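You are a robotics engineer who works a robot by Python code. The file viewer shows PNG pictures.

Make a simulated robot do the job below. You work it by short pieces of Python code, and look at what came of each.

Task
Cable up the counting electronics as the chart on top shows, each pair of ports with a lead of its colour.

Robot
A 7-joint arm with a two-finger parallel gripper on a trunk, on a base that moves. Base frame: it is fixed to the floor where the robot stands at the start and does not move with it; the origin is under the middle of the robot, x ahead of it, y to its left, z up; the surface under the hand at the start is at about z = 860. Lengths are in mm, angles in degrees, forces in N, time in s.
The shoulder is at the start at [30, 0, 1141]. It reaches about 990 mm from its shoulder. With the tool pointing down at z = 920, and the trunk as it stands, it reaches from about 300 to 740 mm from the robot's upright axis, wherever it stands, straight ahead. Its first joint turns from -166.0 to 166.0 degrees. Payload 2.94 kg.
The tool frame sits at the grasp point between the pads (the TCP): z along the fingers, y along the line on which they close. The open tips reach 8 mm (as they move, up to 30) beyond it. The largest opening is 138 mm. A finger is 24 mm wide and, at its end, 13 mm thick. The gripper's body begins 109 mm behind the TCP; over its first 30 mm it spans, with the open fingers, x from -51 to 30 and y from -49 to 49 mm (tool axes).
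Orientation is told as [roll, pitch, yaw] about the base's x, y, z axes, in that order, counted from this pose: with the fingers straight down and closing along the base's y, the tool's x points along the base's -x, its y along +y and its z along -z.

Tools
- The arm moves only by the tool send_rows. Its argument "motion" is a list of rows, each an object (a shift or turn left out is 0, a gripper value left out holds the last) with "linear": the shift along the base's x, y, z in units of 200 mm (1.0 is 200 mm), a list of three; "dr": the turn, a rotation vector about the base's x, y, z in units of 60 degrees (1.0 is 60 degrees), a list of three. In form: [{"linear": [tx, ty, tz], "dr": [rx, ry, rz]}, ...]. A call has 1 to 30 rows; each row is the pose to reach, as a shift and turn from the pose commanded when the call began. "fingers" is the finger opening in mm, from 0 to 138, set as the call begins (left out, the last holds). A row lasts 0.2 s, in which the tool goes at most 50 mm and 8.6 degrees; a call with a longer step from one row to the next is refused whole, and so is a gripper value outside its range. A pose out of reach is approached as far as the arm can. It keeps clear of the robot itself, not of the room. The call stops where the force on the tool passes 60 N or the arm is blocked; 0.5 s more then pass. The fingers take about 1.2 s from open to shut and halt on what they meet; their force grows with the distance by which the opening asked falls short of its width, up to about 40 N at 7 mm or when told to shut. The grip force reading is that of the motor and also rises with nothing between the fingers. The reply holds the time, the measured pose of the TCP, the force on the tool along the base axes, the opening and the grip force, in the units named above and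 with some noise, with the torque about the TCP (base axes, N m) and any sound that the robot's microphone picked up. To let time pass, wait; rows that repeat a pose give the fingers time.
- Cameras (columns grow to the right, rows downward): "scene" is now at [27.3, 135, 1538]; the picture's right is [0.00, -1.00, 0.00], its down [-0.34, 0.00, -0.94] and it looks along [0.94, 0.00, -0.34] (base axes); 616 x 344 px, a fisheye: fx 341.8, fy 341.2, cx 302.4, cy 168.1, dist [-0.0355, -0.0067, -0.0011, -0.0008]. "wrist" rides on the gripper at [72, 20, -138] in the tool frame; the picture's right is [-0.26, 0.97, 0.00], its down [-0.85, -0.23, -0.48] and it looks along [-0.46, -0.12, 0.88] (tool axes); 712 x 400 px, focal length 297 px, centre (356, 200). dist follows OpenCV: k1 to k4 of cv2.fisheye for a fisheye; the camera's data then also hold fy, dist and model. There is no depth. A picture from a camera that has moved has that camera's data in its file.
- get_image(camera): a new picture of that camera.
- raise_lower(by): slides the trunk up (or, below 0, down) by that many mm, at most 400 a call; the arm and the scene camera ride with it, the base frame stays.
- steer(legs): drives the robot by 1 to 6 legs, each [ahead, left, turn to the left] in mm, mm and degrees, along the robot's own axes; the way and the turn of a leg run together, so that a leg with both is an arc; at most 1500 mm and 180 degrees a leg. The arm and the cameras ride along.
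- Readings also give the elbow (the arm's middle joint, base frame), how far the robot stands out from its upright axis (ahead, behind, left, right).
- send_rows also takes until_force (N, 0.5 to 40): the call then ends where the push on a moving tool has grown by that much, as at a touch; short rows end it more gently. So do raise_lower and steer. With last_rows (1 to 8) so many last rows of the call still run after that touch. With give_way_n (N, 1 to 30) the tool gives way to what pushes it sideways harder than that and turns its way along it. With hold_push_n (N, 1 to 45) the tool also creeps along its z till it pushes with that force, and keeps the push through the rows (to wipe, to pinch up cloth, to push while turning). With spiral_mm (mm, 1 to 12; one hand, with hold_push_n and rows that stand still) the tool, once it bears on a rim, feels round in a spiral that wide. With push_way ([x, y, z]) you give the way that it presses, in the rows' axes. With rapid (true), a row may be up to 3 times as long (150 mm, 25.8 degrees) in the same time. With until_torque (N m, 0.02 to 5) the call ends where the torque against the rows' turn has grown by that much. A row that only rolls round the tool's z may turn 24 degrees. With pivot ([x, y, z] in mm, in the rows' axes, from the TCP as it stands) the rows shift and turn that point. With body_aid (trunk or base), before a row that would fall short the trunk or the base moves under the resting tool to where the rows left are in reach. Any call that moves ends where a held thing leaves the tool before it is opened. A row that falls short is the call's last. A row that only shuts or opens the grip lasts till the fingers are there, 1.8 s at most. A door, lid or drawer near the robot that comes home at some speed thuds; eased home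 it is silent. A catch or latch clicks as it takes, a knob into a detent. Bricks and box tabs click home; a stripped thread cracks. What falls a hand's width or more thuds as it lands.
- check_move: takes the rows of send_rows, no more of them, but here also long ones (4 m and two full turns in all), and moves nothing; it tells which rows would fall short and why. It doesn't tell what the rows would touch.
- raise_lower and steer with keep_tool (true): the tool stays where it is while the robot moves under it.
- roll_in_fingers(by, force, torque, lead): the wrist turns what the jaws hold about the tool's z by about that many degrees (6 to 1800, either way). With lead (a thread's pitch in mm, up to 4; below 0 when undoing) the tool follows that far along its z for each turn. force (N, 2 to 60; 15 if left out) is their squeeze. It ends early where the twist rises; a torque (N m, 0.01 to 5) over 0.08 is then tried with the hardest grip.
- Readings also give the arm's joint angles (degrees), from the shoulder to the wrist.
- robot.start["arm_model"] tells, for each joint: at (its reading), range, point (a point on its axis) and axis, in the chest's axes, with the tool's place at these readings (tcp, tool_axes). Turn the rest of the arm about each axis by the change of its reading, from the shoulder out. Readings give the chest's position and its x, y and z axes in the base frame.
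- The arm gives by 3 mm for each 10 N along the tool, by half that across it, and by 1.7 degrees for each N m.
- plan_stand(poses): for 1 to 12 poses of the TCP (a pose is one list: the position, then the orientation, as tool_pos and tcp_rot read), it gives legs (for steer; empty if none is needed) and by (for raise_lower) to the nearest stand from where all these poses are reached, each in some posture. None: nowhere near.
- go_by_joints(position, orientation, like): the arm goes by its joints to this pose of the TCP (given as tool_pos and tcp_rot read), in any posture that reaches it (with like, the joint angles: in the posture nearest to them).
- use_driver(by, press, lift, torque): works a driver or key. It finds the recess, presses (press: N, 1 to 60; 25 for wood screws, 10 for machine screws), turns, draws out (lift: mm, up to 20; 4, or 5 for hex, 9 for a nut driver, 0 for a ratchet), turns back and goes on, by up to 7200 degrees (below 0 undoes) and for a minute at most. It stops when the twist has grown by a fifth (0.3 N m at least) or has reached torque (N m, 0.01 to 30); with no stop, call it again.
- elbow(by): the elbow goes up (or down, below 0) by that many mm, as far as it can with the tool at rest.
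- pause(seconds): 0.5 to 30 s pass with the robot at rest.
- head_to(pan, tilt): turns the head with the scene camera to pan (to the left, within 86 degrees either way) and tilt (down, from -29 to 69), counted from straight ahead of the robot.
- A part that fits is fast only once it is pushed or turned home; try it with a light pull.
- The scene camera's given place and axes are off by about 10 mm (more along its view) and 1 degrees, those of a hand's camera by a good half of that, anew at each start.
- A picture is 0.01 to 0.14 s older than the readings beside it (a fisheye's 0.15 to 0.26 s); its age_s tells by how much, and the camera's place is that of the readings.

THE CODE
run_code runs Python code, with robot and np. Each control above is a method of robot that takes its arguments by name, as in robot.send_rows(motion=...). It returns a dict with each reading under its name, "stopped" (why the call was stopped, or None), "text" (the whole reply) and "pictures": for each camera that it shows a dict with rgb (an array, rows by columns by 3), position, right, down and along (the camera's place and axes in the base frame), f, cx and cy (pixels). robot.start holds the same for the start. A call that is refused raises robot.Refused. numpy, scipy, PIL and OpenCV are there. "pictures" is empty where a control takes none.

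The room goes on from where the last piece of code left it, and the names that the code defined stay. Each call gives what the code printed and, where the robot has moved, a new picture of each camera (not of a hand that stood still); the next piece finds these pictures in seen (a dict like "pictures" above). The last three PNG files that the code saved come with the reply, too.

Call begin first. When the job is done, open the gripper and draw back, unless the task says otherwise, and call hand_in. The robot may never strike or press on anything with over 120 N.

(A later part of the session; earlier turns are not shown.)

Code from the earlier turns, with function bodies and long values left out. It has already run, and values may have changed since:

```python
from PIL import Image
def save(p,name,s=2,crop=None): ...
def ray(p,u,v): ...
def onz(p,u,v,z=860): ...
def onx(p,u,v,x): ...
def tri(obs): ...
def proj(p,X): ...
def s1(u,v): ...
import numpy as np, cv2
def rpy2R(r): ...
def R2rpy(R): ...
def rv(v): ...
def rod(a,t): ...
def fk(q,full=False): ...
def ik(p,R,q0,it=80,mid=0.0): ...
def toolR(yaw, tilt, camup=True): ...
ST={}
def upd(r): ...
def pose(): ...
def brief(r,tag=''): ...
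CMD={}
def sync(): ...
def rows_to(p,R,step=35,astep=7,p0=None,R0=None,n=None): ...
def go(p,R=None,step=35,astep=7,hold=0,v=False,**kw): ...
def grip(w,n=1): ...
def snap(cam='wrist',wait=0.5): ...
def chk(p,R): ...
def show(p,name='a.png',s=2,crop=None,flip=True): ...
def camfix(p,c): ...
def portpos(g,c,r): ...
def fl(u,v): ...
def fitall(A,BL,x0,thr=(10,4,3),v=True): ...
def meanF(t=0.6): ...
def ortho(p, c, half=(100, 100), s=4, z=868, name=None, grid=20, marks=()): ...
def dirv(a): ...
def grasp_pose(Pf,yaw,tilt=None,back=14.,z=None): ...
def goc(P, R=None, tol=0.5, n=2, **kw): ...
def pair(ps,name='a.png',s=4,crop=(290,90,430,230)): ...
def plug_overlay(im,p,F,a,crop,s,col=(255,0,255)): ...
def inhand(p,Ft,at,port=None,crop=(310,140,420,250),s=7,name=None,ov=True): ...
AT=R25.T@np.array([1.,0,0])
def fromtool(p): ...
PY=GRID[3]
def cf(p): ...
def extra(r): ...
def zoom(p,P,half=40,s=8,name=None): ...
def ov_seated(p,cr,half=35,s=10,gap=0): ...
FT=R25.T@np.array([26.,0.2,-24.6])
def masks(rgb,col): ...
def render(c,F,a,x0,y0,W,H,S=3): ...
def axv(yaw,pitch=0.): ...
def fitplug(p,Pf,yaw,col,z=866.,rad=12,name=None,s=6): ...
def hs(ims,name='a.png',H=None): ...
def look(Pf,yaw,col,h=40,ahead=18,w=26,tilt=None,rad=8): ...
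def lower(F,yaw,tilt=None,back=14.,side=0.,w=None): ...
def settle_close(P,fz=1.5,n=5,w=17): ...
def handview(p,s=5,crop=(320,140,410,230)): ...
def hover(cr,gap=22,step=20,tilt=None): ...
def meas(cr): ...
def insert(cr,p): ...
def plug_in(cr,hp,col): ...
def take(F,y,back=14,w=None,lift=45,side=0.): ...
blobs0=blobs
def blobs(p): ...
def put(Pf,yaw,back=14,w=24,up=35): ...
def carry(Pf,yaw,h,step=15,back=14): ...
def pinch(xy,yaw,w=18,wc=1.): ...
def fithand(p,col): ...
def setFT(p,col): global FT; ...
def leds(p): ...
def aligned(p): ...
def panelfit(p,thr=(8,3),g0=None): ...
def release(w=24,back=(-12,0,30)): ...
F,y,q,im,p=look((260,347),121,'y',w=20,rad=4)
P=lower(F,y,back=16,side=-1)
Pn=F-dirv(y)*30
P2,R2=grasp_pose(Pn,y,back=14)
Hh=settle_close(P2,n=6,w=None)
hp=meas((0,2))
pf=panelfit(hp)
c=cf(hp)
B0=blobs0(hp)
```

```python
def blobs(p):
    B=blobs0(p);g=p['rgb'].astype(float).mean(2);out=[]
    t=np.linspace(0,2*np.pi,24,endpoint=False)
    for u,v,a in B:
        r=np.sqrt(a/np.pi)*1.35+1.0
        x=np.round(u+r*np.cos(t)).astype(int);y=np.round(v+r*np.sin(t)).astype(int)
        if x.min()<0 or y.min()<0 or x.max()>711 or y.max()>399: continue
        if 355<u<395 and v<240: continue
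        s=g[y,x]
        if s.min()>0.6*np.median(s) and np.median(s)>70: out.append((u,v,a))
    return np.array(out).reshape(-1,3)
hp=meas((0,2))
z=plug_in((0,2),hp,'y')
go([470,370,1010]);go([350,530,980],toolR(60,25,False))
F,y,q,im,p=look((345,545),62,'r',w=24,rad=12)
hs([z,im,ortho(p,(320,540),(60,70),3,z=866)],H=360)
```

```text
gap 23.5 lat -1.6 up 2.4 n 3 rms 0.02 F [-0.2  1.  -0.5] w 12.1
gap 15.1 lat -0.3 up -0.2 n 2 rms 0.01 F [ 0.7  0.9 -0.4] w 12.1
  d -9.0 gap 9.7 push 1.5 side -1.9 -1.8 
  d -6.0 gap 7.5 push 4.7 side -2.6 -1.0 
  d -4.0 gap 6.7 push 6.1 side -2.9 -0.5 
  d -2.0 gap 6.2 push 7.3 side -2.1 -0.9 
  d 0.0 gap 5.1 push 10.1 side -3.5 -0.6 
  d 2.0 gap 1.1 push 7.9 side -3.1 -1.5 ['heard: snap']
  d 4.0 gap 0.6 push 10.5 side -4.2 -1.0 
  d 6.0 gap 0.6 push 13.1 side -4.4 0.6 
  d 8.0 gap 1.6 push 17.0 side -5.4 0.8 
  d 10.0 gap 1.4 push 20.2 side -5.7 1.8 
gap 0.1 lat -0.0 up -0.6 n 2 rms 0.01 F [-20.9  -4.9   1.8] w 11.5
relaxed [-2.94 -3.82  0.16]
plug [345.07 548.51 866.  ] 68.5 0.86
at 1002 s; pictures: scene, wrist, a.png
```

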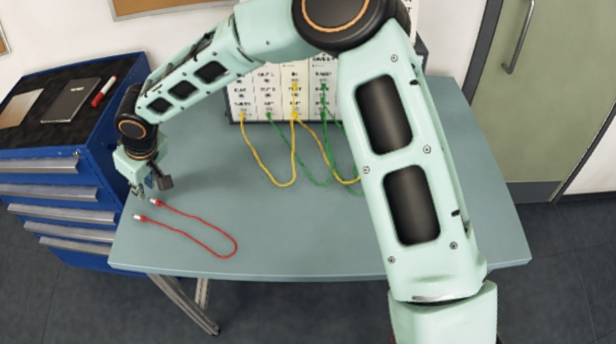

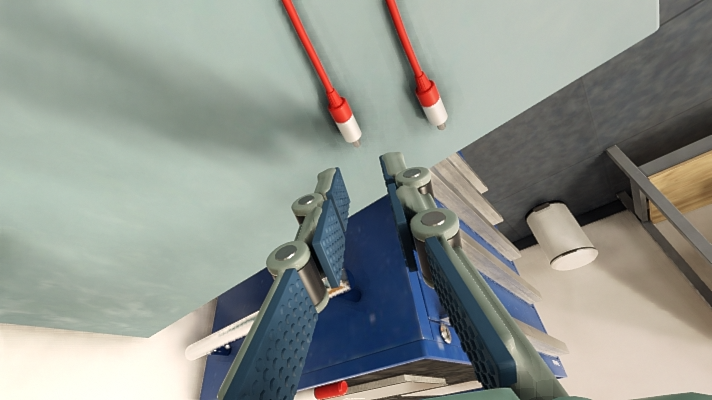

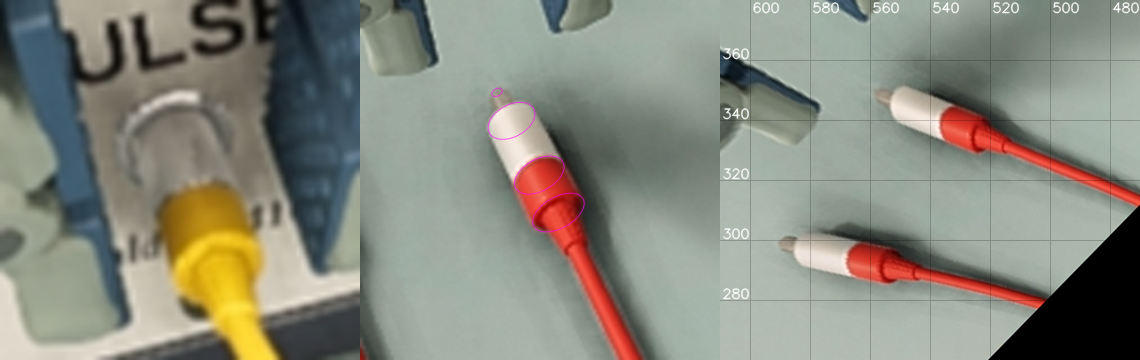

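```python
go([300,450,980],toolR(65,25,False));grip(0)
go([250,370,950],toolR(65,25,False))
V=snap();ortho(V,(240,360),(50,60),4,name='a.png',z=862,grid=10)
def hook(xy,yaw,z=None):
    if ST['gripper_width']>1: grip(0)
    P,R=grasp_pose(xy,yaw,back=0)
    r=goc(P+[0,0,16],R,n=1,tol=1);assert not r['bad']
    r=upd(robot.send_rows(motion=rows_to(P+[0,0,-4],R,step=3),until_force=2.5));p,RR=pose();CMD['p']=np.r_[P[:2],p[2]]
    for k in range(5):
        go(CMD['p']+[0,0,-1.0]);Fz=meanF(0.5)
        if Fz[2]>1.2:break
    print('hook',ST['tool_pos']-P,Fz)
    return CMD['p'][2]+1.2
```

```text
at 1005 s; pictures: scene, wrist, a.png
```

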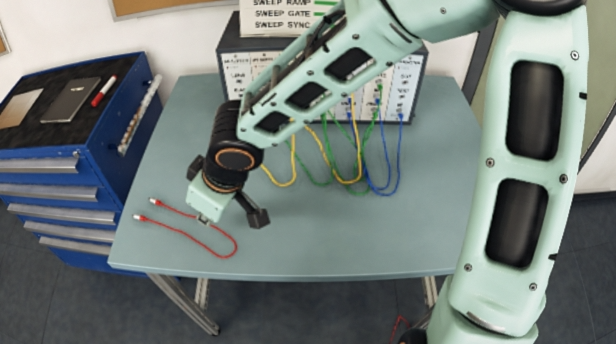

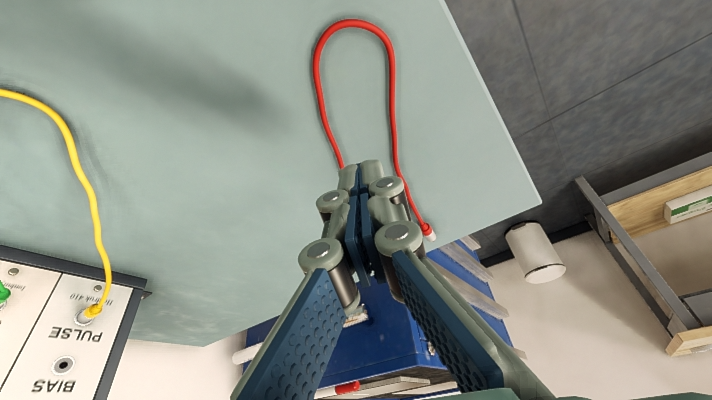

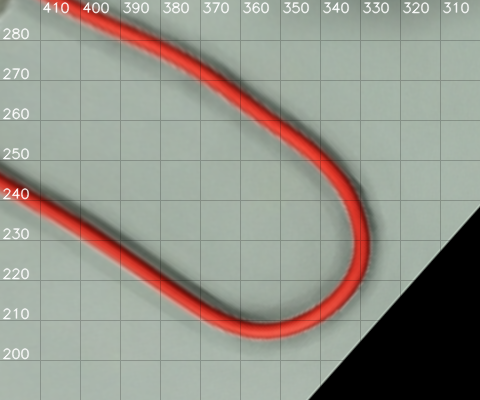

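```python
z0=hook((236,357),62)
P2,R2=grasp_pose((268,235),80,back=0);P2[2]=z0
r=go(P2,R2,step=5,astep=3,until_force=8);brief(r)
go(CMD['p']+dirv(80)*8,step=4);go(CMD['p']+[0,0,60],step=12)
grip(50)
go([305,440,965],toolR(75,25,False))
V=snap()
ortho(V,(310,440),(70,80),3,name='a.png',z=866)
```

```text
hook [ 0.95 -0.38 -1.7 ] [ 0.04 -0.02  3.18]
!!go err 105.7 14.4 p [236.4, 324.4, 889.7] rot [0.2, -25.5, 65.5] F [-0.9, -0.4, 4.3] w 0.0 q [-23, 23, 9, 140, -72, -12, 38] stopped in row 6: the force on the tool changed by as much as was asked; the commanded pose now lies on the row's line, as far along as the tool got ["joints allow a turn about the tool's z of: [300.0, -220.0]", "stopped in row 6: the force on the tool changed by as much as was asked; the commanded pose now lies on the row's line, as far along as the tool got"]
 p [236.4, 324.4, 889.7] rot [0.2, -25.5, 65.5] F [-0.9, -0.4, 4.3] w 0.0 q [-23, 23, 9, 140, -72, -12, 38] stopped in row 6: the force on the tool changed by as much as was asked; the commanded pose now lies on the row's line, as far along as the tool got ["joints allow a turn about the tool's z of: [300.0, -220.0]", "stopped in row 6: the force on the tool changed by as much as was asked; the commanded pose now lies on the row's line, as far along as the tool got"]
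at 1017 s; pictures: scene, wrist, a.png
```

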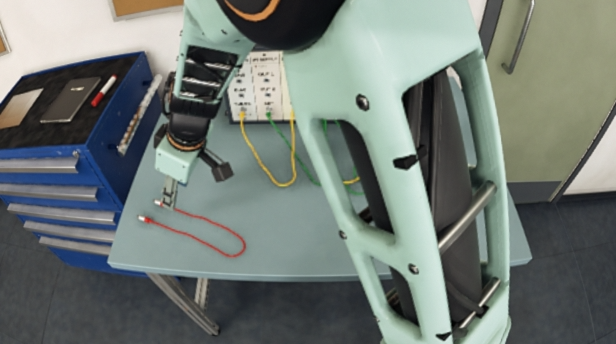

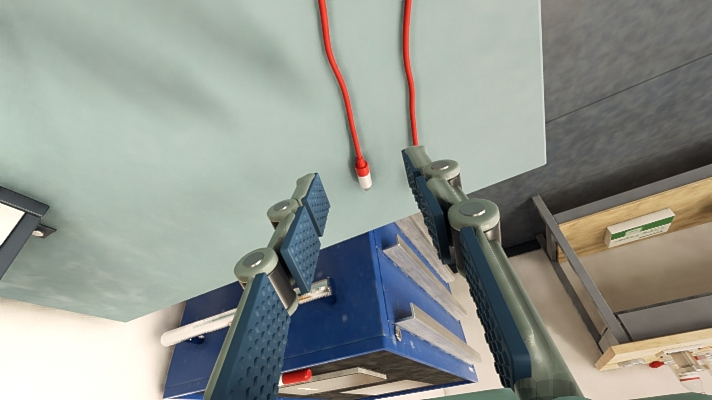

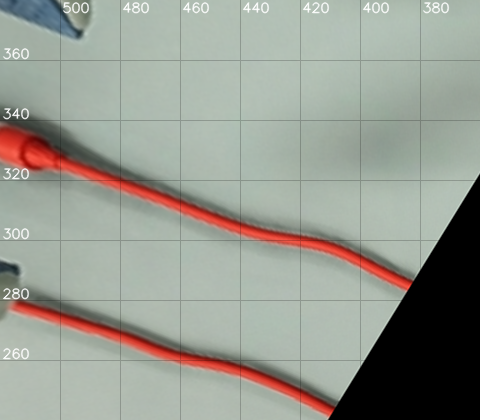

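```python
print(ST['joint angles'],ST['elbow'])
r=go([330,340,990],toolR(0,0,False),v=True)
r=upd(robot.elbow(by=-80));brief(r);print(r['elbow']);sync()
go([270,330,960],toolR(-20,0,False),v=True)
V=snap();ortho(V,(240,330),(50,60),4,name='a.png',z=862,grid=10)
```

```text
[ -41.2   25.7   -4.2  112.4 -142.2  -26.9  110.9] [  60.8  177.8 1449.2]
 p [330.5, 341.9, 987.1] rot [-0.4, 0.4, 0.4] F [-0.3, 0.0, 0.8] w 49.7 q [-84, 56, -78, 99, -123, -75, 173]  ["joints allow a turn about the tool's z of: [0.0, -360.0]"]
 p [330.1, 340.0, 988.5] rot [-0.4, 0.4, 0.5] F [-0.4, -0.2, -0.4] w 49.7 q [-85, 72, -93, 99, -108, -90, 165]  
[-15.9, 398.5, 1250.9]
!!go err 21.3 6.8 p [289.3, 334.0, 968.0] rot [0.2, 0.2, -13.2] F [0.0, 0.1, 0.0] w 49.7 q [-86, 98, -113, 108, -89, -115, 172]  ['out of reach, approached as far as the arm can: row 3 (row 3: joint 6, 7 at its end (1 is at the shoulder); short by 21.0 mm and 7.0 degrees)', "joints allow a turn about the tool's z of: [0.0, -340.0]"]
at 1023 s; pictures: scene, wrist, a.png
```

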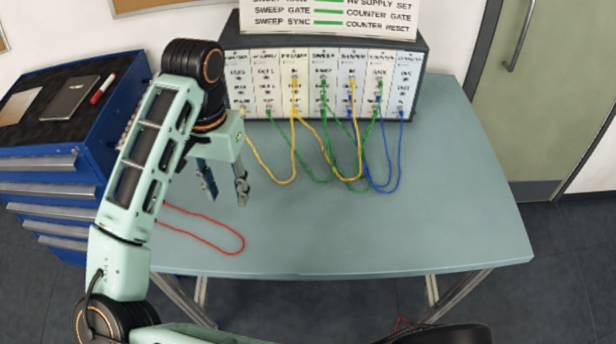

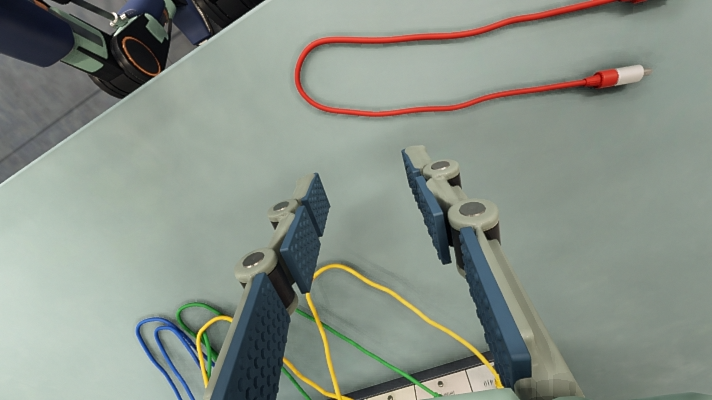

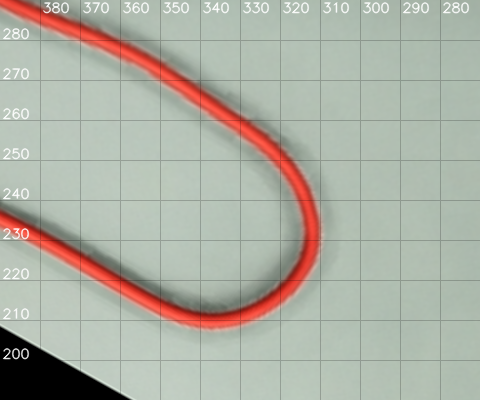

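```python
r=go([330,340,990],toolR(0,0,False),v=True)
r=go([320,300,1100],toolR(20,10,False),v=True)
ch=ST['chest position']
qq,e=ik(np.array([300,200,1100.])-ch,toolR(0,0,False),[30,45,70,110,-50,85,40]);print(qq,e)
try:
    r=upd(robot.go_by_joints(position=[300,200,1100],orientation=[0,0,0],like=qq.tolist()));brief(r);print(r['elbow']);sync()
except robot.Refused as ex: print(ex)
```

```text
p [329.8, 339.5, 990.8] rot [0.0, 0.1, 0.4] F [-0.7, -0.3, 1.3] w 49.7 q [-82, 89, -109, 99, -94, -109, 161]  ["joints allow a turn about the tool's z of: [10.0, -360.0]"]
 p [319.4, 297.9, 1100.0] rot [-0.2, -10.1, 20.2] F [-0.6, -0.6, 0.2] w 49.7 q [-89, 71, -113, 106, -109, -98, 136]  ["joints allow a turn about the tool's z of: [40.0, -350.0]"]
[ 48.57  30.5   89.84 108.3  -31.83  74.22  50.81] 0.001266846088026035
it found no way there; nothing moved
at 1025 s; pictures: scene, wrist
```

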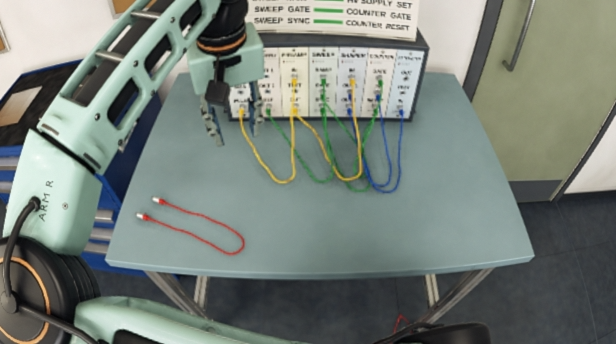

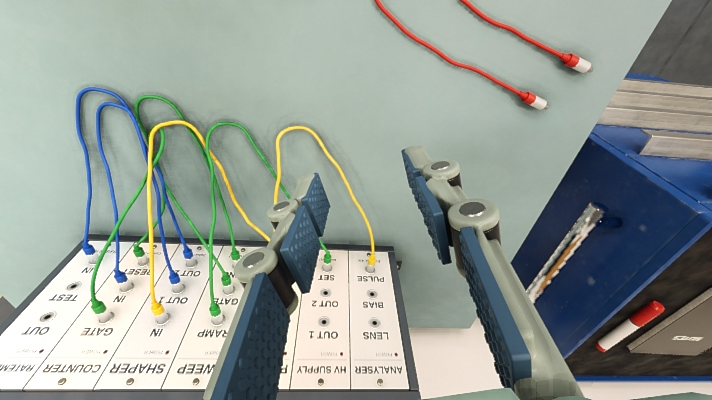

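```python
r=go([350,200,1100],toolR(20,15,False),v=True)
r=upd(robot.elbow(by=250));brief(r);print(r['elbow']);sync()
q=ST['joint angles'].copy();wrap=lambda a:(a+180)%360-180
like=q.copy();like[4]=wrap(q[4]+180);like[5]=-q[5];like[6]=wrap(q[6]+180);print(like)
p,RR=pose()
try:
    r=upd(robot.go_by_joints(position=p.tolist(),orientation=R2rpy(RR).tolist(),like=like.tolist()));brief(r);print(r['elbow']);sync()
except robot.Refused as ex: print(ex)
```

```text
p [349.2, 200.7, 1098.8] rot [0.0, -15.0, 20.4] F [-1.2, 1.1, -0.3] w 49.7 q [-81, 67, -113, 114, -107, -92, 120]  ["joints allow a turn about the tool's z of: [50.0, -330.0]"]
 p [348.1, 199.6, 1098.7] rot [-0.1, -14.9, 20.4] F [-0.1, -0.3, -0.2] w 49.7 q [-91, 14, -82, 114, -160, -51, 160]  ['out of reach, approached as far as the arm can: row 1']
[-47.2, 148.5, 1481.3]
[-91.1  13.7 -81.8 113.8  20.4  50.7 -20.1]
 p [347.7, 199.8, 1098.7] rot [-0.3, -14.8, 20.4] F [-0.6, 0.8, -0.2] w 49.7 q [-90, 12, -79, 114, 17, 50, -18]  
[-46.2, 140.2, 1483.4]
at 1033 s; pictures: scene, wrist
```

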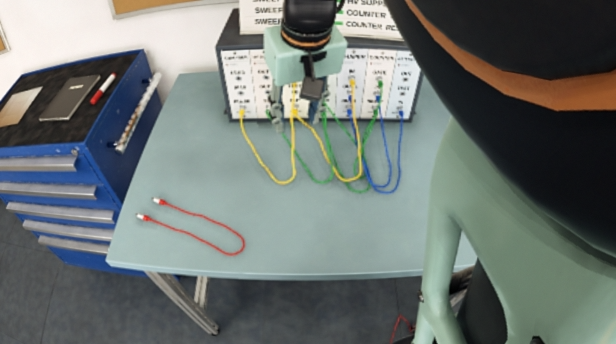

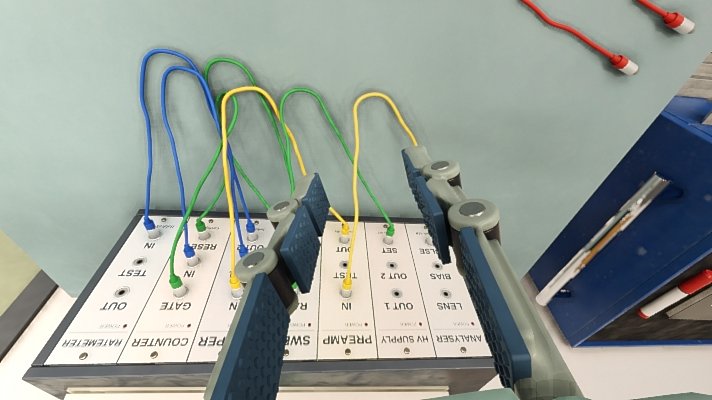

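```python
r=go([450,120,1020],toolR(10,0,False),v=True,step=15);print(r['elbow'])
p,RR=pose();ch=ST['chest position']
qq,e=ik(p-ch,RR,[35,50,60,90,-50,80,25]);print(qq,e)
try:
    r=upd(robot.go_by_joints(position=p.tolist(),orientation=R2rpy(RR).tolist(),like=qq.tolist()));brief(r);print(r['elbow']);sync()
except robot.Refused as ex: print(ex)
```

```text
p [450.9, 120.8, 1021.3] rot [0.1, -0.1, 10.1] F [0.5, -0.4, 1.2] w 49.7 q [-44, 42, -57, 89, 37, 70, -30]  ["joints allow a turn about the tool's z of: [220.0, -160.0]"]
[123.6, 213.8, 1389.2]
[ 34.98  47.63  67.    88.4  -44.89  74.21  27.76] 2.898541124124842e-05
 p [450.5, 120.5, 1022.5] rot [0.0, 0.0, 10.0] F [-1.3, 0.7, -0.6] w 49.7 q [33, 45, 63, 88, -41, 72, 26]  
[161.9, -61.5, 1376.4]
at 1040 s; pictures: scene, wrist
```

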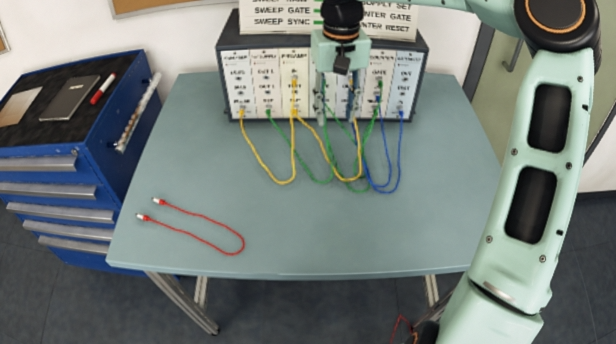

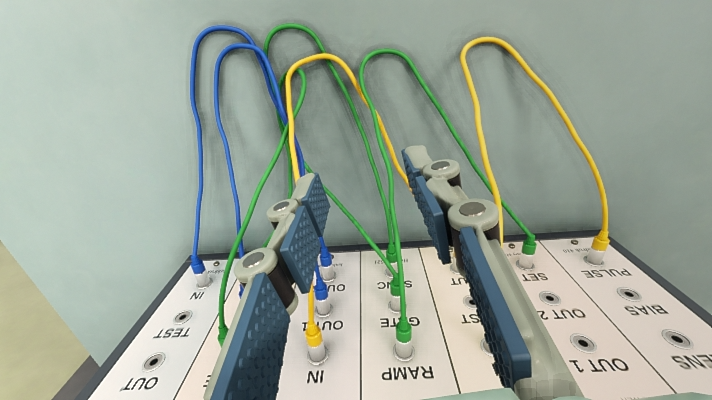

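```python
go([300,280,990],toolR(-10,0,False),v=True)
go([228,316,940],toolR(-20,0,False),v=True)
pinch((226,314),-20,w=18)
go(CMD['p']+[0,0,5],step=4)
r=go([255,205,895],toolR(-12,0,False),step=6,v=True)
go(CMD['p']+[0,0,-3],step=3);grip(18);go(CMD['p']+[0,0,70],step=15)
grip(50)
go([330,380,990],toolR(30,10,False))
go([310,440,965],toolR(75,25,False),v=True)
V=snap()
ortho(V,(300,430),(80,80),3,name='a.png',z=866)
```

```text
p [300.4, 280.8, 991.8] rot [-0.1, -0.5, -9.8] F [-0.2, 0.5, 0.6] w 49.7 q [18, 32, 62, 111, -35, 57, 70]  ["joints allow a turn about the tool's z of: [120.0, -270.0]"]
 p [230.4, 315.5, 938.2] rot [0.0, -0.1, -19.8] F [0.6, -0.2, 0.1] w 49.7 q [8, 31, 57, 121, -37, 47, 92]  ["joints allow a turn about the tool's z of: [170.0, -290.0]"]
pinch z 889.1 w 3.0 40.0 [-0.35 -0.27  1.9 ]
 p [255.0, 207.1, 895.7] rot [0.0, -0.1, -12.0] F [-0.2, 0.1, -0.4] w 3.0 q [23, 33, 54, 129, -44, 39, 76]  ["joints allow a turn about the tool's z of: [190.0, -270.0]"]
 p [309.7, 441.9, 966.2] rot [0.0, -25.2, 75.2] F [0.9, 0.7, 0.0] w 49.4 q [16, 52, 74, 111, -62, 40, 10]  ["joints allow a turn about the tool's z of: [250.0, -190.0]"]
at 1063 s; pictures: scene, wrist, a.png
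```

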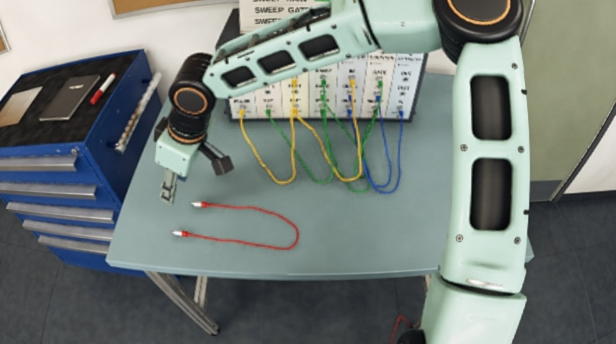

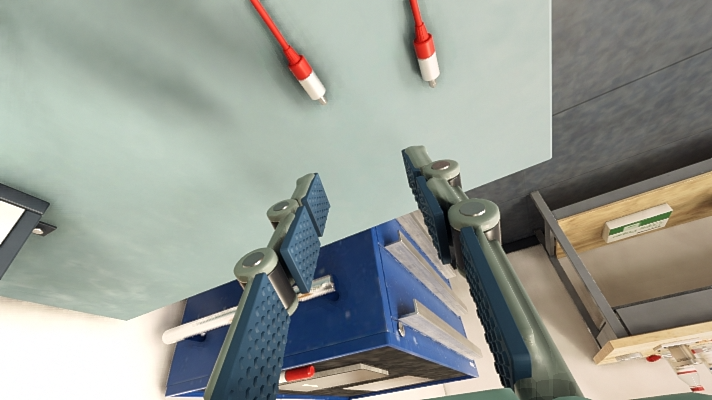

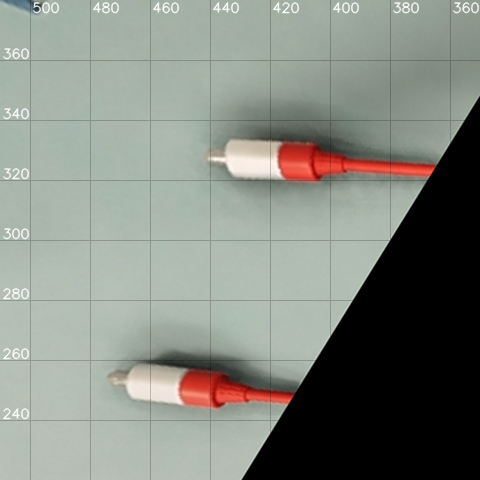

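```python
F,y,q,im,p=look((327,433),87,'r',w=24,rad=4);assert q>0.65
Hh=take(F,y);setFT(Hh,'r')
for Pw,yw in (([400,400,985],55),([470,320,1010],15),([515,277,1000],PY)):
    r=go(Pw,toolR(yw,25,False),step=12,astep=5);assert not r['bad']
hp=hover((1,1),step=12);print(fithand(hp,'r')+1.5,ST['joint angles'])
hs([im,handview(Hh),handview(hp)],H=280)
```

```text
plug [327.46 429.92 866.  ] 87.3 0.85
touch dz 1.2 dxy [ 0.47 -2.19] True
closed dz 0.6 F [ 0.19 -0.34  3.64] w 12.0
in-hand dx 3.5
gap 22.6 lat 0.7 up -0.4 n 7 rms 0.67 F [-0.7  1.  -0.8] w 12.0
3.75 [  7.4  46.4  47.5  86.5 -61.4  49.2  63. ]
at 1081 s; pictures: scene, wrist, a.png
```

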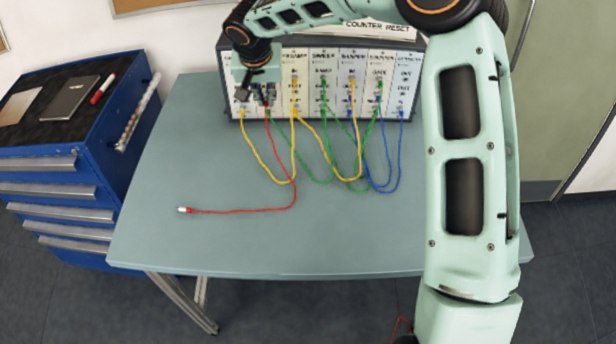

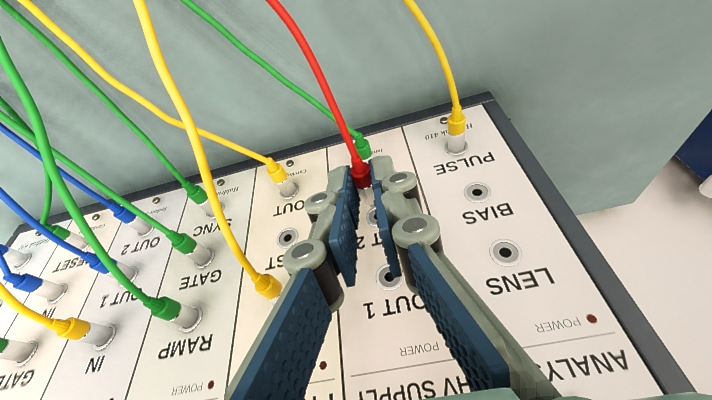

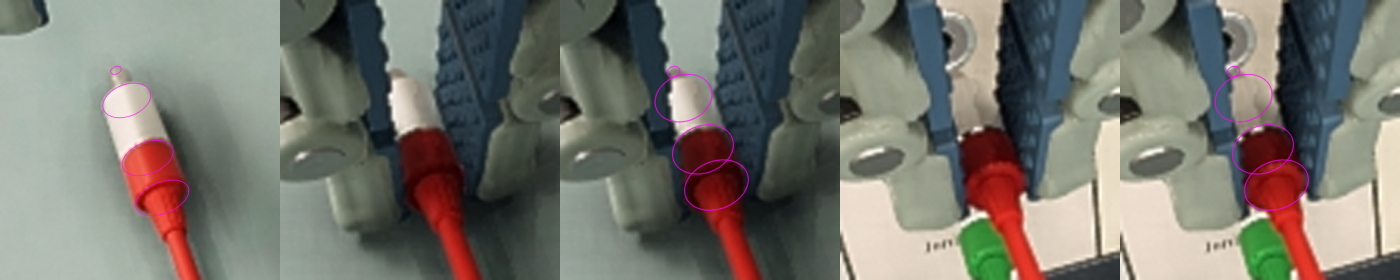

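```python
z=plug_in((1,1),hp,'r')
go([470,320,1040]);go([380,420,1000],toolR(50,25,False));go([320,455,965],toolR(85,25,False))
F,y,q,im,p=look((315,465),88,'r',w=24,rad=16)
hs([z,im,ortho(p,(315,450),(50,60),3,z=866)],H=340)
```

```text
gap 13.9 lat 0.4 up -0.4 n 7 rms 0.72 F [ 0.8 -0.8  0.3] w 12.0
  d -9.0 gap 10.1 push -0.3 side 0.3 0.0 
  d -6.0 gap 7.3 push 2.8 side -0.7 -0.1 
  d -4.0 gap 7.4 push 4.7 side -2.9 0.1 
  d -2.0 gap 4.7 push 6.9 side -2.8 -0.1 
  d 0.0 gap 2.7 push 9.9 side -2.4 0.3 
  d 2.0 gap 0.7 push 8.1 side -2.1 0.2 
  d 4.0 gap -0.7 push 9.2 side -2.2 2.0 ['heard: snap']
  d 6.0 gap -0.8 push 13.0 side -3.9 2.4 
  d 8.0 gap -0.9 push 14.9 side -3.0 2.1 
  d 10.0 gap -1.2 push 18.9 side -4.5 1.7 
gap -0.3 lat -0.0 up -0.2 n 6 rms 0.26 F [-18.6  -4.7   2.1] w 12.0
relaxed [-3.6   1.44 -0.19]
plug [312.49 464.85 866.  ] 87.1 0.83
at 1102 s; pictures: scene, wrist, a.png
```

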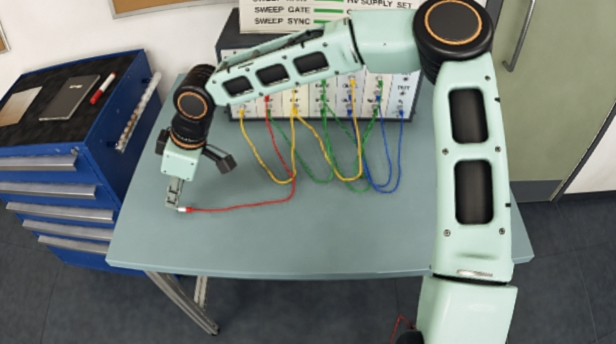

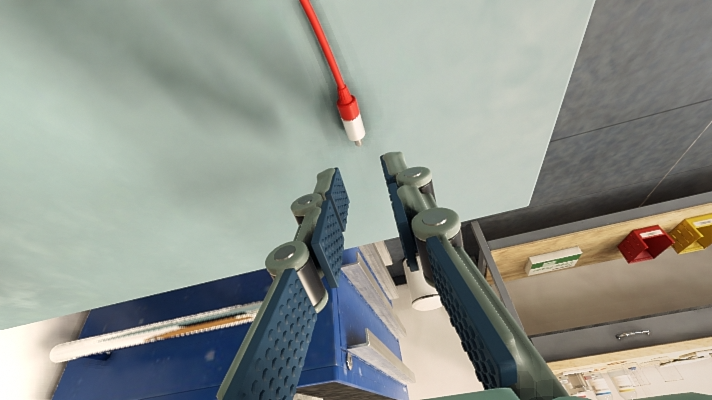

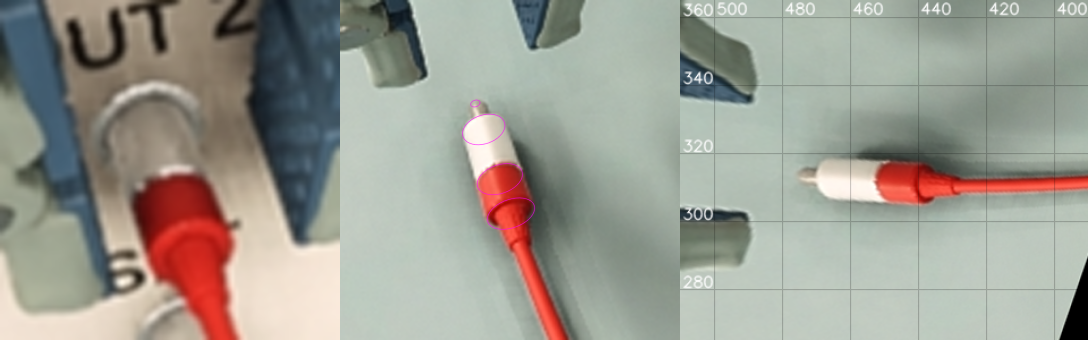

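```python
Hh=take(F,y);setFT(Hh,'r')
for Pw,yw in (([400,430,985],55),([470,380,1010],15),([515,345,1000],PY)):
    r=go(Pw,toolR(yw,25,False),step=12,astep=5);assert not r['bad']
hp=hover((0,1),step=12);print(fithand(hp,'r')+1.5,ST['joint angles'])
hs([handview(Hh),handview(hp)],H=280)
```

```text
touch dz 0.5 dxy [0.32 0.17] True
closed dz 0.1 F [0.07 0.16 2.55] w 11.8
in-hand dx 0.25
gap 22.0 lat -0.3 up -0.5 n 4 rms 0.56 F [ 0.6 -0.1  0.1] w 11.8
0.25 [ -2.7  50.8  45.7  76.6 -61.2  54.6  64.7]
at 1118 s; pictures: scene, wrist, a.png
```

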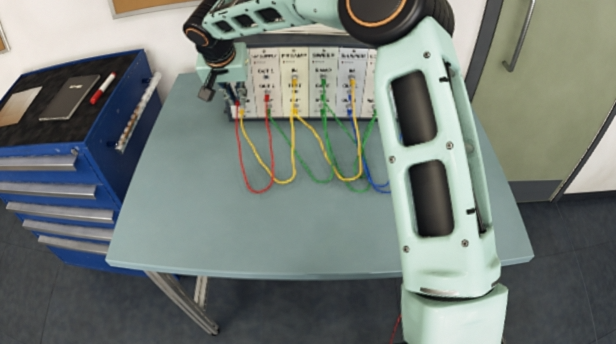

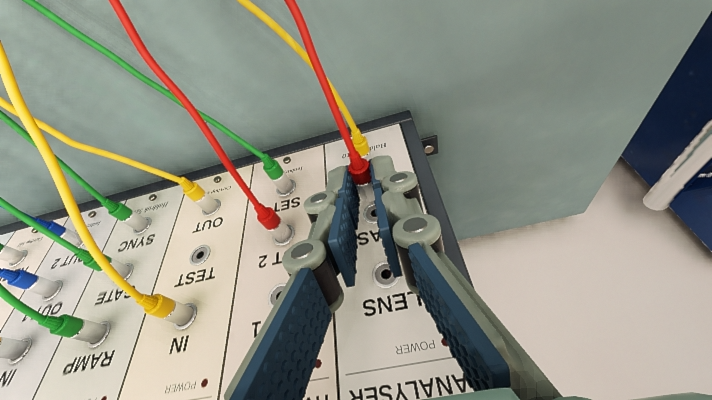

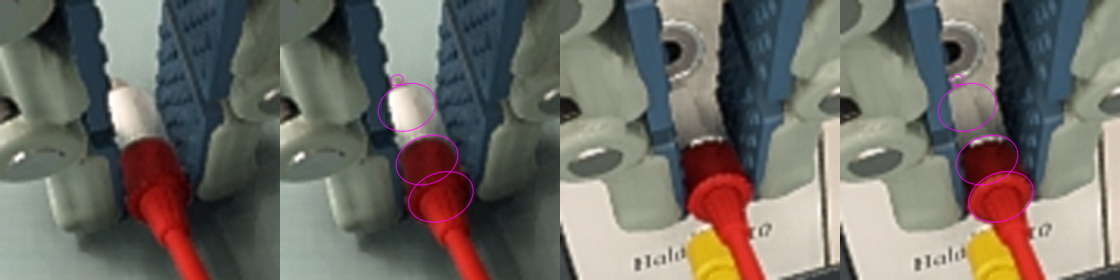

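```python
z=plug_in((0,1),hp,'r')
go([470,330,1070]);go([400,100,1080],toolR(0,5,False));grip(60)
r=go([300,-250,1050],toolR(-40,0,False),v=True)
r=go([60,-400,1000],toolR(-70,-10,False),v=True)
V=snap()
hs([z]);show(V,'b.png',1.6)
```

```text
gap 15.0 lat -0.9 up -0.3 n 5 rms 0.35 F [-0.8 -0.2 -0.2] w 11.8
  d -9.0 gap 10.1 push 1.6 side -1.6 -0.4 
  d -6.0 gap 8.1 push 3.6 side -1.5 -1.0 
  d -4.0 gap 7.1 push 6.1 side -1.5 -0.3 
  d -2.0 gap 6.6 push 7.2 side -1.7 -0.8 
  d 0.0 gap 5.3 push 9.9 side -2.4 0.3 
  d 2.0 gap 1.7 push 8.1 side -2.2 0.2 ['heard: snap']
  d 4.0 gap 1.6 push 9.0 side -2.4 0.4 
  d 6.0 gap 1.5 push 14.7 side -4.1 0.1 
  d 8.0 gap 1.4 push 16.8 side -4.7 0.0 
  d 10.0 gap 1.2 push 19.9 side -5.0 0.5 
gap -0.1 lat -0.0 up -0.3 n 4 rms 0.08 F [-20.7  -4.8   1.1] w 11.7
relaxed [-4.65 -1.62 -2.05]
 p [302.1, -249.0, 1049.9] rot [-0.1, 0.1, -40.0] F [0.3, -0.6, 0.1] w 60.3 q [77, 30, 51, 96, -25, 67, 21]  ["joints allow a turn about the tool's z of: [170.0, -220.0]"]
 p [63.3, -399.6, 1000.9] rot [0.0, 10.2, -70.2] F [0.4, 0.1, 0.7] w 60.3 q [100, 36, 40, 91, -22, 72, 15]  ["joints allow a turn about the tool's z of: [180.0, -220.0]"]
at 1144 s; pictures: scene, wrist, a.png, b.png
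```

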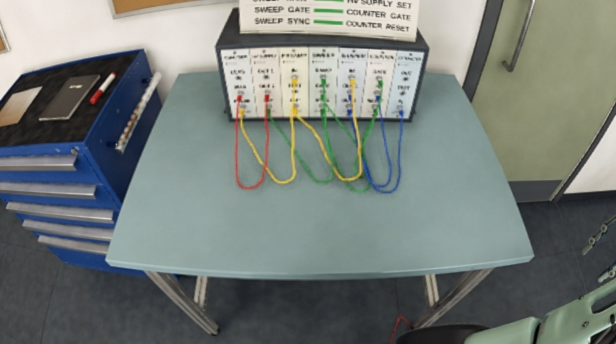

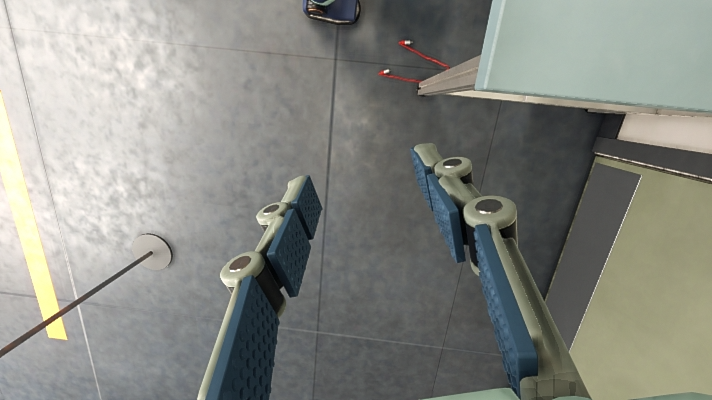

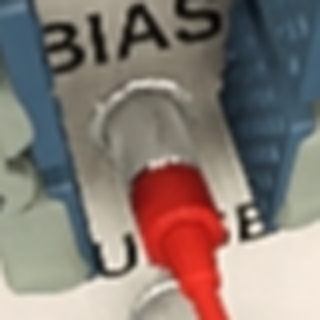

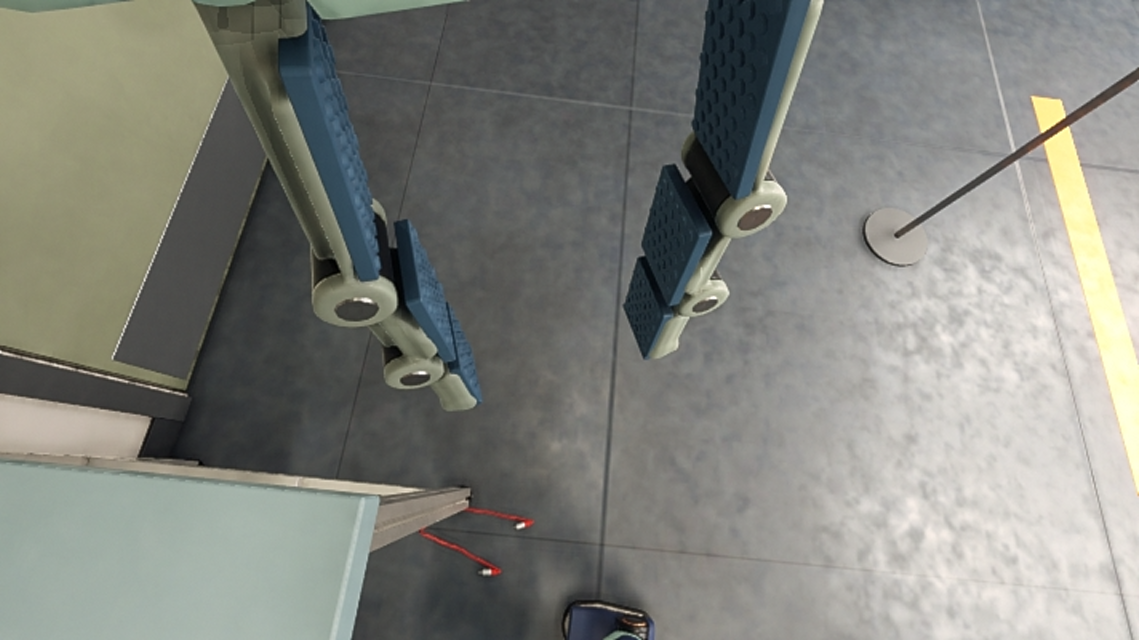

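```python
c=cf(V)
for n,uv in dict(p1=(385,72),p2=(405,42),foot=(422,88),s1=(420,81),s2=(448,68),wheel=(332,22),pole=(152,251)).items(): print(n,onz(c,*uv,z=3))
print('corner',onz(c,476,90,860))
r=go([30,-330,1000],toolR(-100,-25,False),v=True)
V2=snap();show(V2,'a.png',2,flip=True)
print(ST['r']['text'])
```

```text
p1 [  86.72 -249.26    3.  ]
p2 [ 144.71 -150.13    3.  ]
foot [ 223.79 -292.32    3.  ]
s1 [ 213.39 -269.76    3.  ]
s2 [ 303.65 -220.96    3.  ]
wheel [-109.94 -105.66    3.  ]
pole [ -887.64 -1071.6      3.  ]
corner [ 151.66 -334.24  860.  ]
 p [31.0, -327.8, 1000.2] rot [-0.1, 24.9, -100.4] F [-0.3, -1.4, 0.0] w 60.3 q [106, 34, 36, 97, -8, 77, 32]  ["joints allow a turn about the tool's z of: [160.0, -250.0]"]
t: 1146.2
tool_pos: [30.9, -328.1, 1000.1]
tcp_rot: [0.1, 24.8, -100.3]
wrist_force: [0.0, 0.8, 0.8]
mean force: [-0.06, -0.34, 0.12]
torque: [-0.01, 0.02, 0.02]
gripper_width: 60.3
grasp_force: 0.0
joint angles: [106.3, 34.1, 36.1, 96.8, -7.9, 77.3, 32.2]
elbow: [-121.3, -160.1, 1410.0]
trunk travel left (down, up): [-351.0, 103.0]
robot x, y, heading: [-110.6, 57.2, 0.2]
stands out: [283.0, 283.0, 283.0, 557.0]
chest position: [-109.0, 59.1, 1130.5]
chest axes: [[1.0, 0.0, 0.0], [0.0, 1.0, 0.0], [0.0, 0.0, 1.0]]
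head pan, tilt: [0.0, 50.0]
at 1146 s; pictures: scene, wrist, a.png
```

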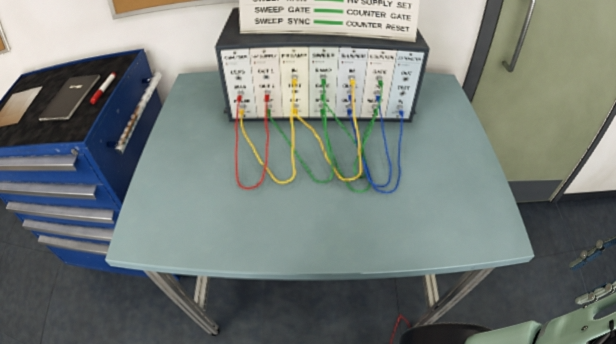

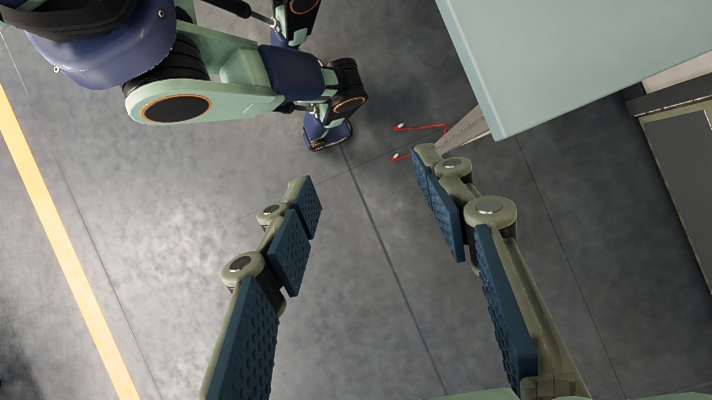

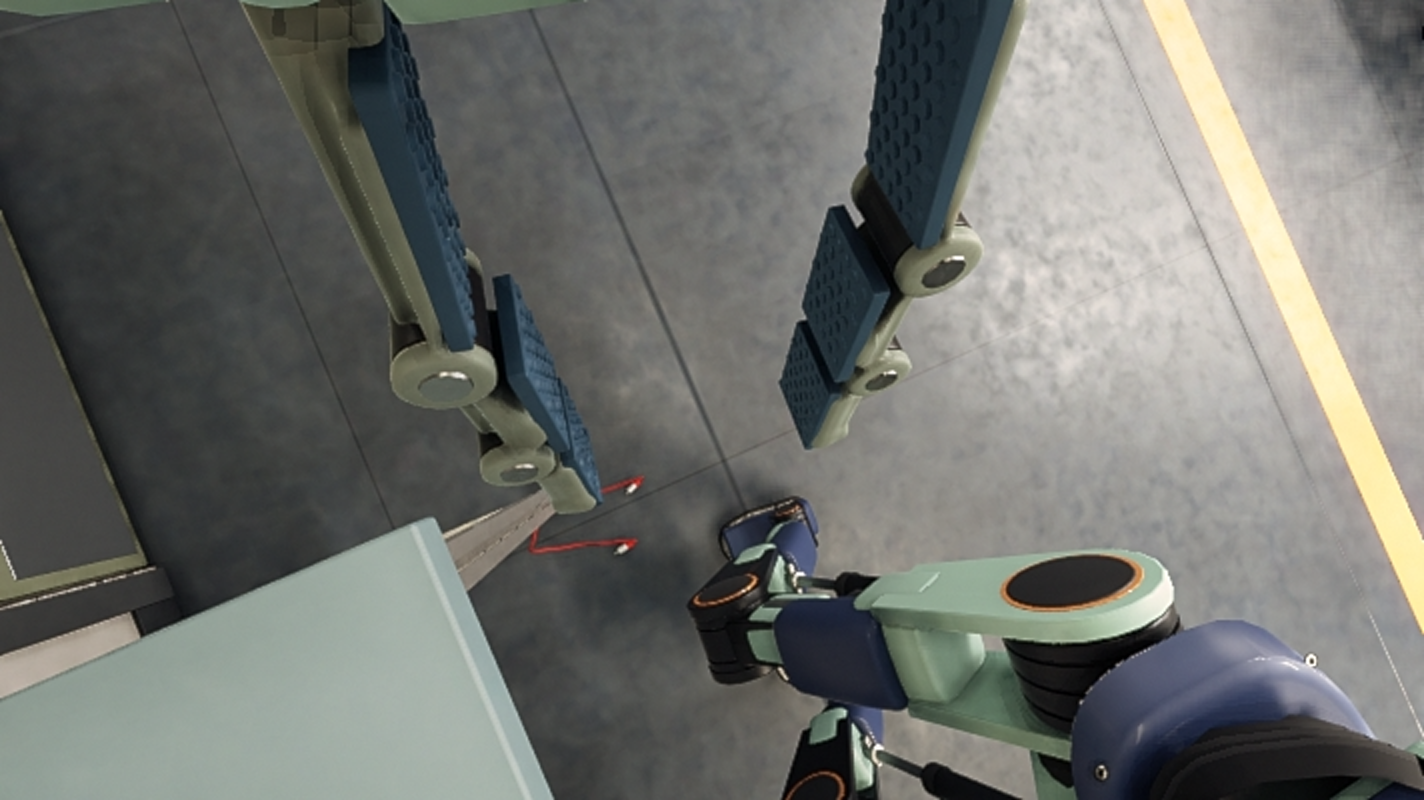

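```python
r=go([120,-250,1020],toolR(-20,0,False),v=True)
r=upd(robot.steer(legs=[[-230,-57,0]]));sync();print(r['text'])
Pg,Rg=grasp_pose((110,-235),45,z=30.5)
print(robot.plan_stand(poses=[Pg.tolist()+R2rpy(Rg).tolist()])['text'])
robot.head_to(pan=-30,tilt=62)
```

```text
p [122.6, -249.1, 1021.3] rot [0.0, 0.1, -20.0] F [0.7, -0.3, 0.0] w 60.3 q [114, 13, 63, 122, -14, 53, -23]  ["joints allow a turn about the tool's z of: [200.0, -200.0]"]
t: 1150.9
tool_pos: [-102.0, -306.0, 1021.6]
tcp_rot: [0.0, 0.1, -20.0]
wrist_force: [0.3, 0.4, 0.8]
torque: [0.0, -0.01, -0.03]
gripper_width: 60.3
grasp_force: 0.1
joint angles: [114.0, 12.6, 62.7, 122.2, -14.2, 52.9, -23.1]
elbow: [-312.9, -95.9, 1478.9]
trunk travel left (down, up): [-350.0, 103.0]
robot x, y, heading: [-331.6, 6.2, -0.2]
stands out: [284.0, 283.0, 283.0, 364.0]
chest position: [-332.6, 2.1, 1129.9]
chest axes: [[1.0, 0.0, 0.0002], [0.0, 1.0, 0.0001], [-0.0002, -0.0001, 1.0]]
head pan, tilt: [0.0, 50.0]
legs: None
by: None
at 1152 s; pictures: scene, wrist
```

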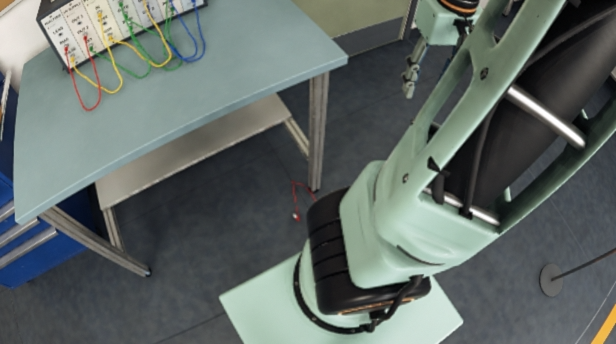

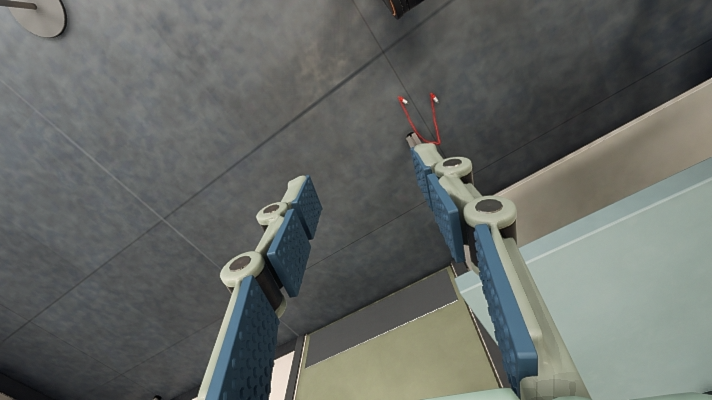

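```python
for z in (30,60,100,150,200,300):
    for rpy in ([0,0,0],[0,0,60],[0,-20,-30]):
        print(z,rpy,robot.plan_stand(poses=[[100,-240,z]+rpy])['text'].replace('\n',' '))
for rr in (250,300,350,400,450,500,540):
    qq,e=ik(np.array([rr*0.8+30,-rr*0.6,29-780.]),toolR(0,0,False),[37,100,0,60,0,20,-37]);print(rr,qq.round(),round(e,1))
```

```text
30 [0, 0, 0] legs: [[75.0, -75.0, 0.0]] by: -300.0
30 [0, 0, 60] legs: [[75.0, -150.0, 0.0]] by: -300.0
30 [0, -20, -30] legs: [[0.0, -150.0, 0.0]] by: -300.0
60 [0, 0, 0] legs: [[75.0, -75.0, 0.0]] by: -300.0
60 [0, 0, 60] legs: [[75.0, -150.0, 0.0]] by: -300.0
60 [0, -20, -30] legs: [[0.0, -150.0, 0.0]] by: -300.0
100 [0, 0, 0] legs: [[75.0, -75.0, 0.0]] by: -300.0
100 [0, 0, 60] legs: [[75.0, -150.0, 0.0]] by: -300.0
100 [0, -20, -30] legs: [[0.0, -150.0, 0.0]] by: -300.0
150 [0, 0, 0] legs: [[75.0, -75.0, 0.0]] by: -300.0
150 [0, 0, 60] legs: [[75.0, -75.0, 0.0]] by: -300.0
150 [0, -20, -30] legs: [] by: -300.0
200 [0, 0, 0] legs: [[0.0, -75.0, 0.0]] by: -300.0
200 [0, 0, 60] legs: [[0.0, -75.0, 0.0]] by: -300.0
200 [0, -20, -30] legs: [] by: -300.0
300 [0, 0, 0] legs: [] by: -300.0
300 [0, 0, 60] legs: [] by: -300.0
300 [0, -20, -30] legs: [] by: -200.0
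250 [ 37. 107.   0.  93.   0. -19. -37.] 0.0
300 [ 37. 106.   0.  86.   0. -12. -37.] 0.0
350 [ 37. 105.   0.  78.   0.  -4. -37.] 0.0
400 [ 37. 106.  -0.  69.   0.   5. -37.] 0.0
450 [ 37. 109.  -0.  57.   0.  14. -37.] 0.0
500 [ 37. 115.  -0.  39.   0.  27. -37.] 0.0
540 [ 37. 118.  -0.   2.   0.  55. -37.] 200.7
at 1152 s; pictures: scene, wrist
```

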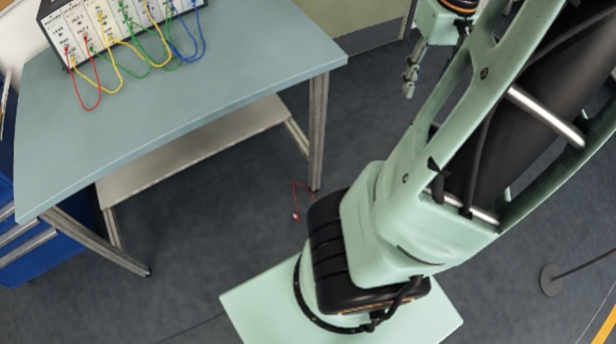

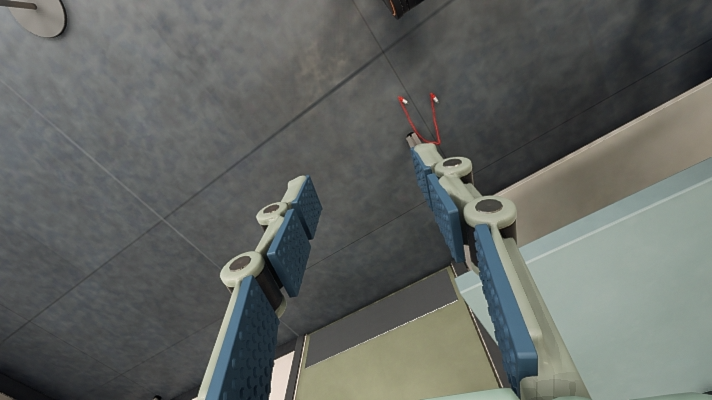

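```python
r=upd(robot.steer(legs=[[20,-96,0]]));sync();brief(r);print(r['robot x, y, heading'])
r=upd(robot.raise_lower(by=-340));sync();print(r['text'])
print(chk([-10,-420,400],toolR(-20,0,False)))
```

```text
p [-81.1, -401.8, 1020.4] rot [0.0, 0.1, -20.0] F [-0.5, 0.2, 0.1] w 60.3 q [114, 13, 63, 122, -14, 53, -23]  
[-310.9, -92.3, 0.1]
t: 1158.6
tool_pos: [-81.3, -401.2, 680.9]
tcp_rot: [0.0, 0.1, -20.0]
wrist_force: [-0.4, 0.1, 0.6]
torque: [-0.01, -0.03, 0.02]
gripper_width: 60.3
grasp_force: 0.2
joint angles: [114.2, 12.5, 62.8, 122.1, -14.0, 53.0, -23.3]
elbow: [-289.6, -190.3, 1137.5]
trunk travel left (down, up): [-10.0, 443.0]
robot x, y, heading: [-310.8, -92.7, 0.1]
stands out: [284.0, 283.0, 283.0, 364.0]
chest position: [-313.8, -93.4, 789.6]
chest axes: [[1.0, 0.0027, 0.0], [-0.0027, 1.0, 0.0], [0.0, 0.0, 1.0]]
head pan, tilt: [-30.0, 61.9]
every row is in reach
at 1159 s; pictures: scene, wrist
```

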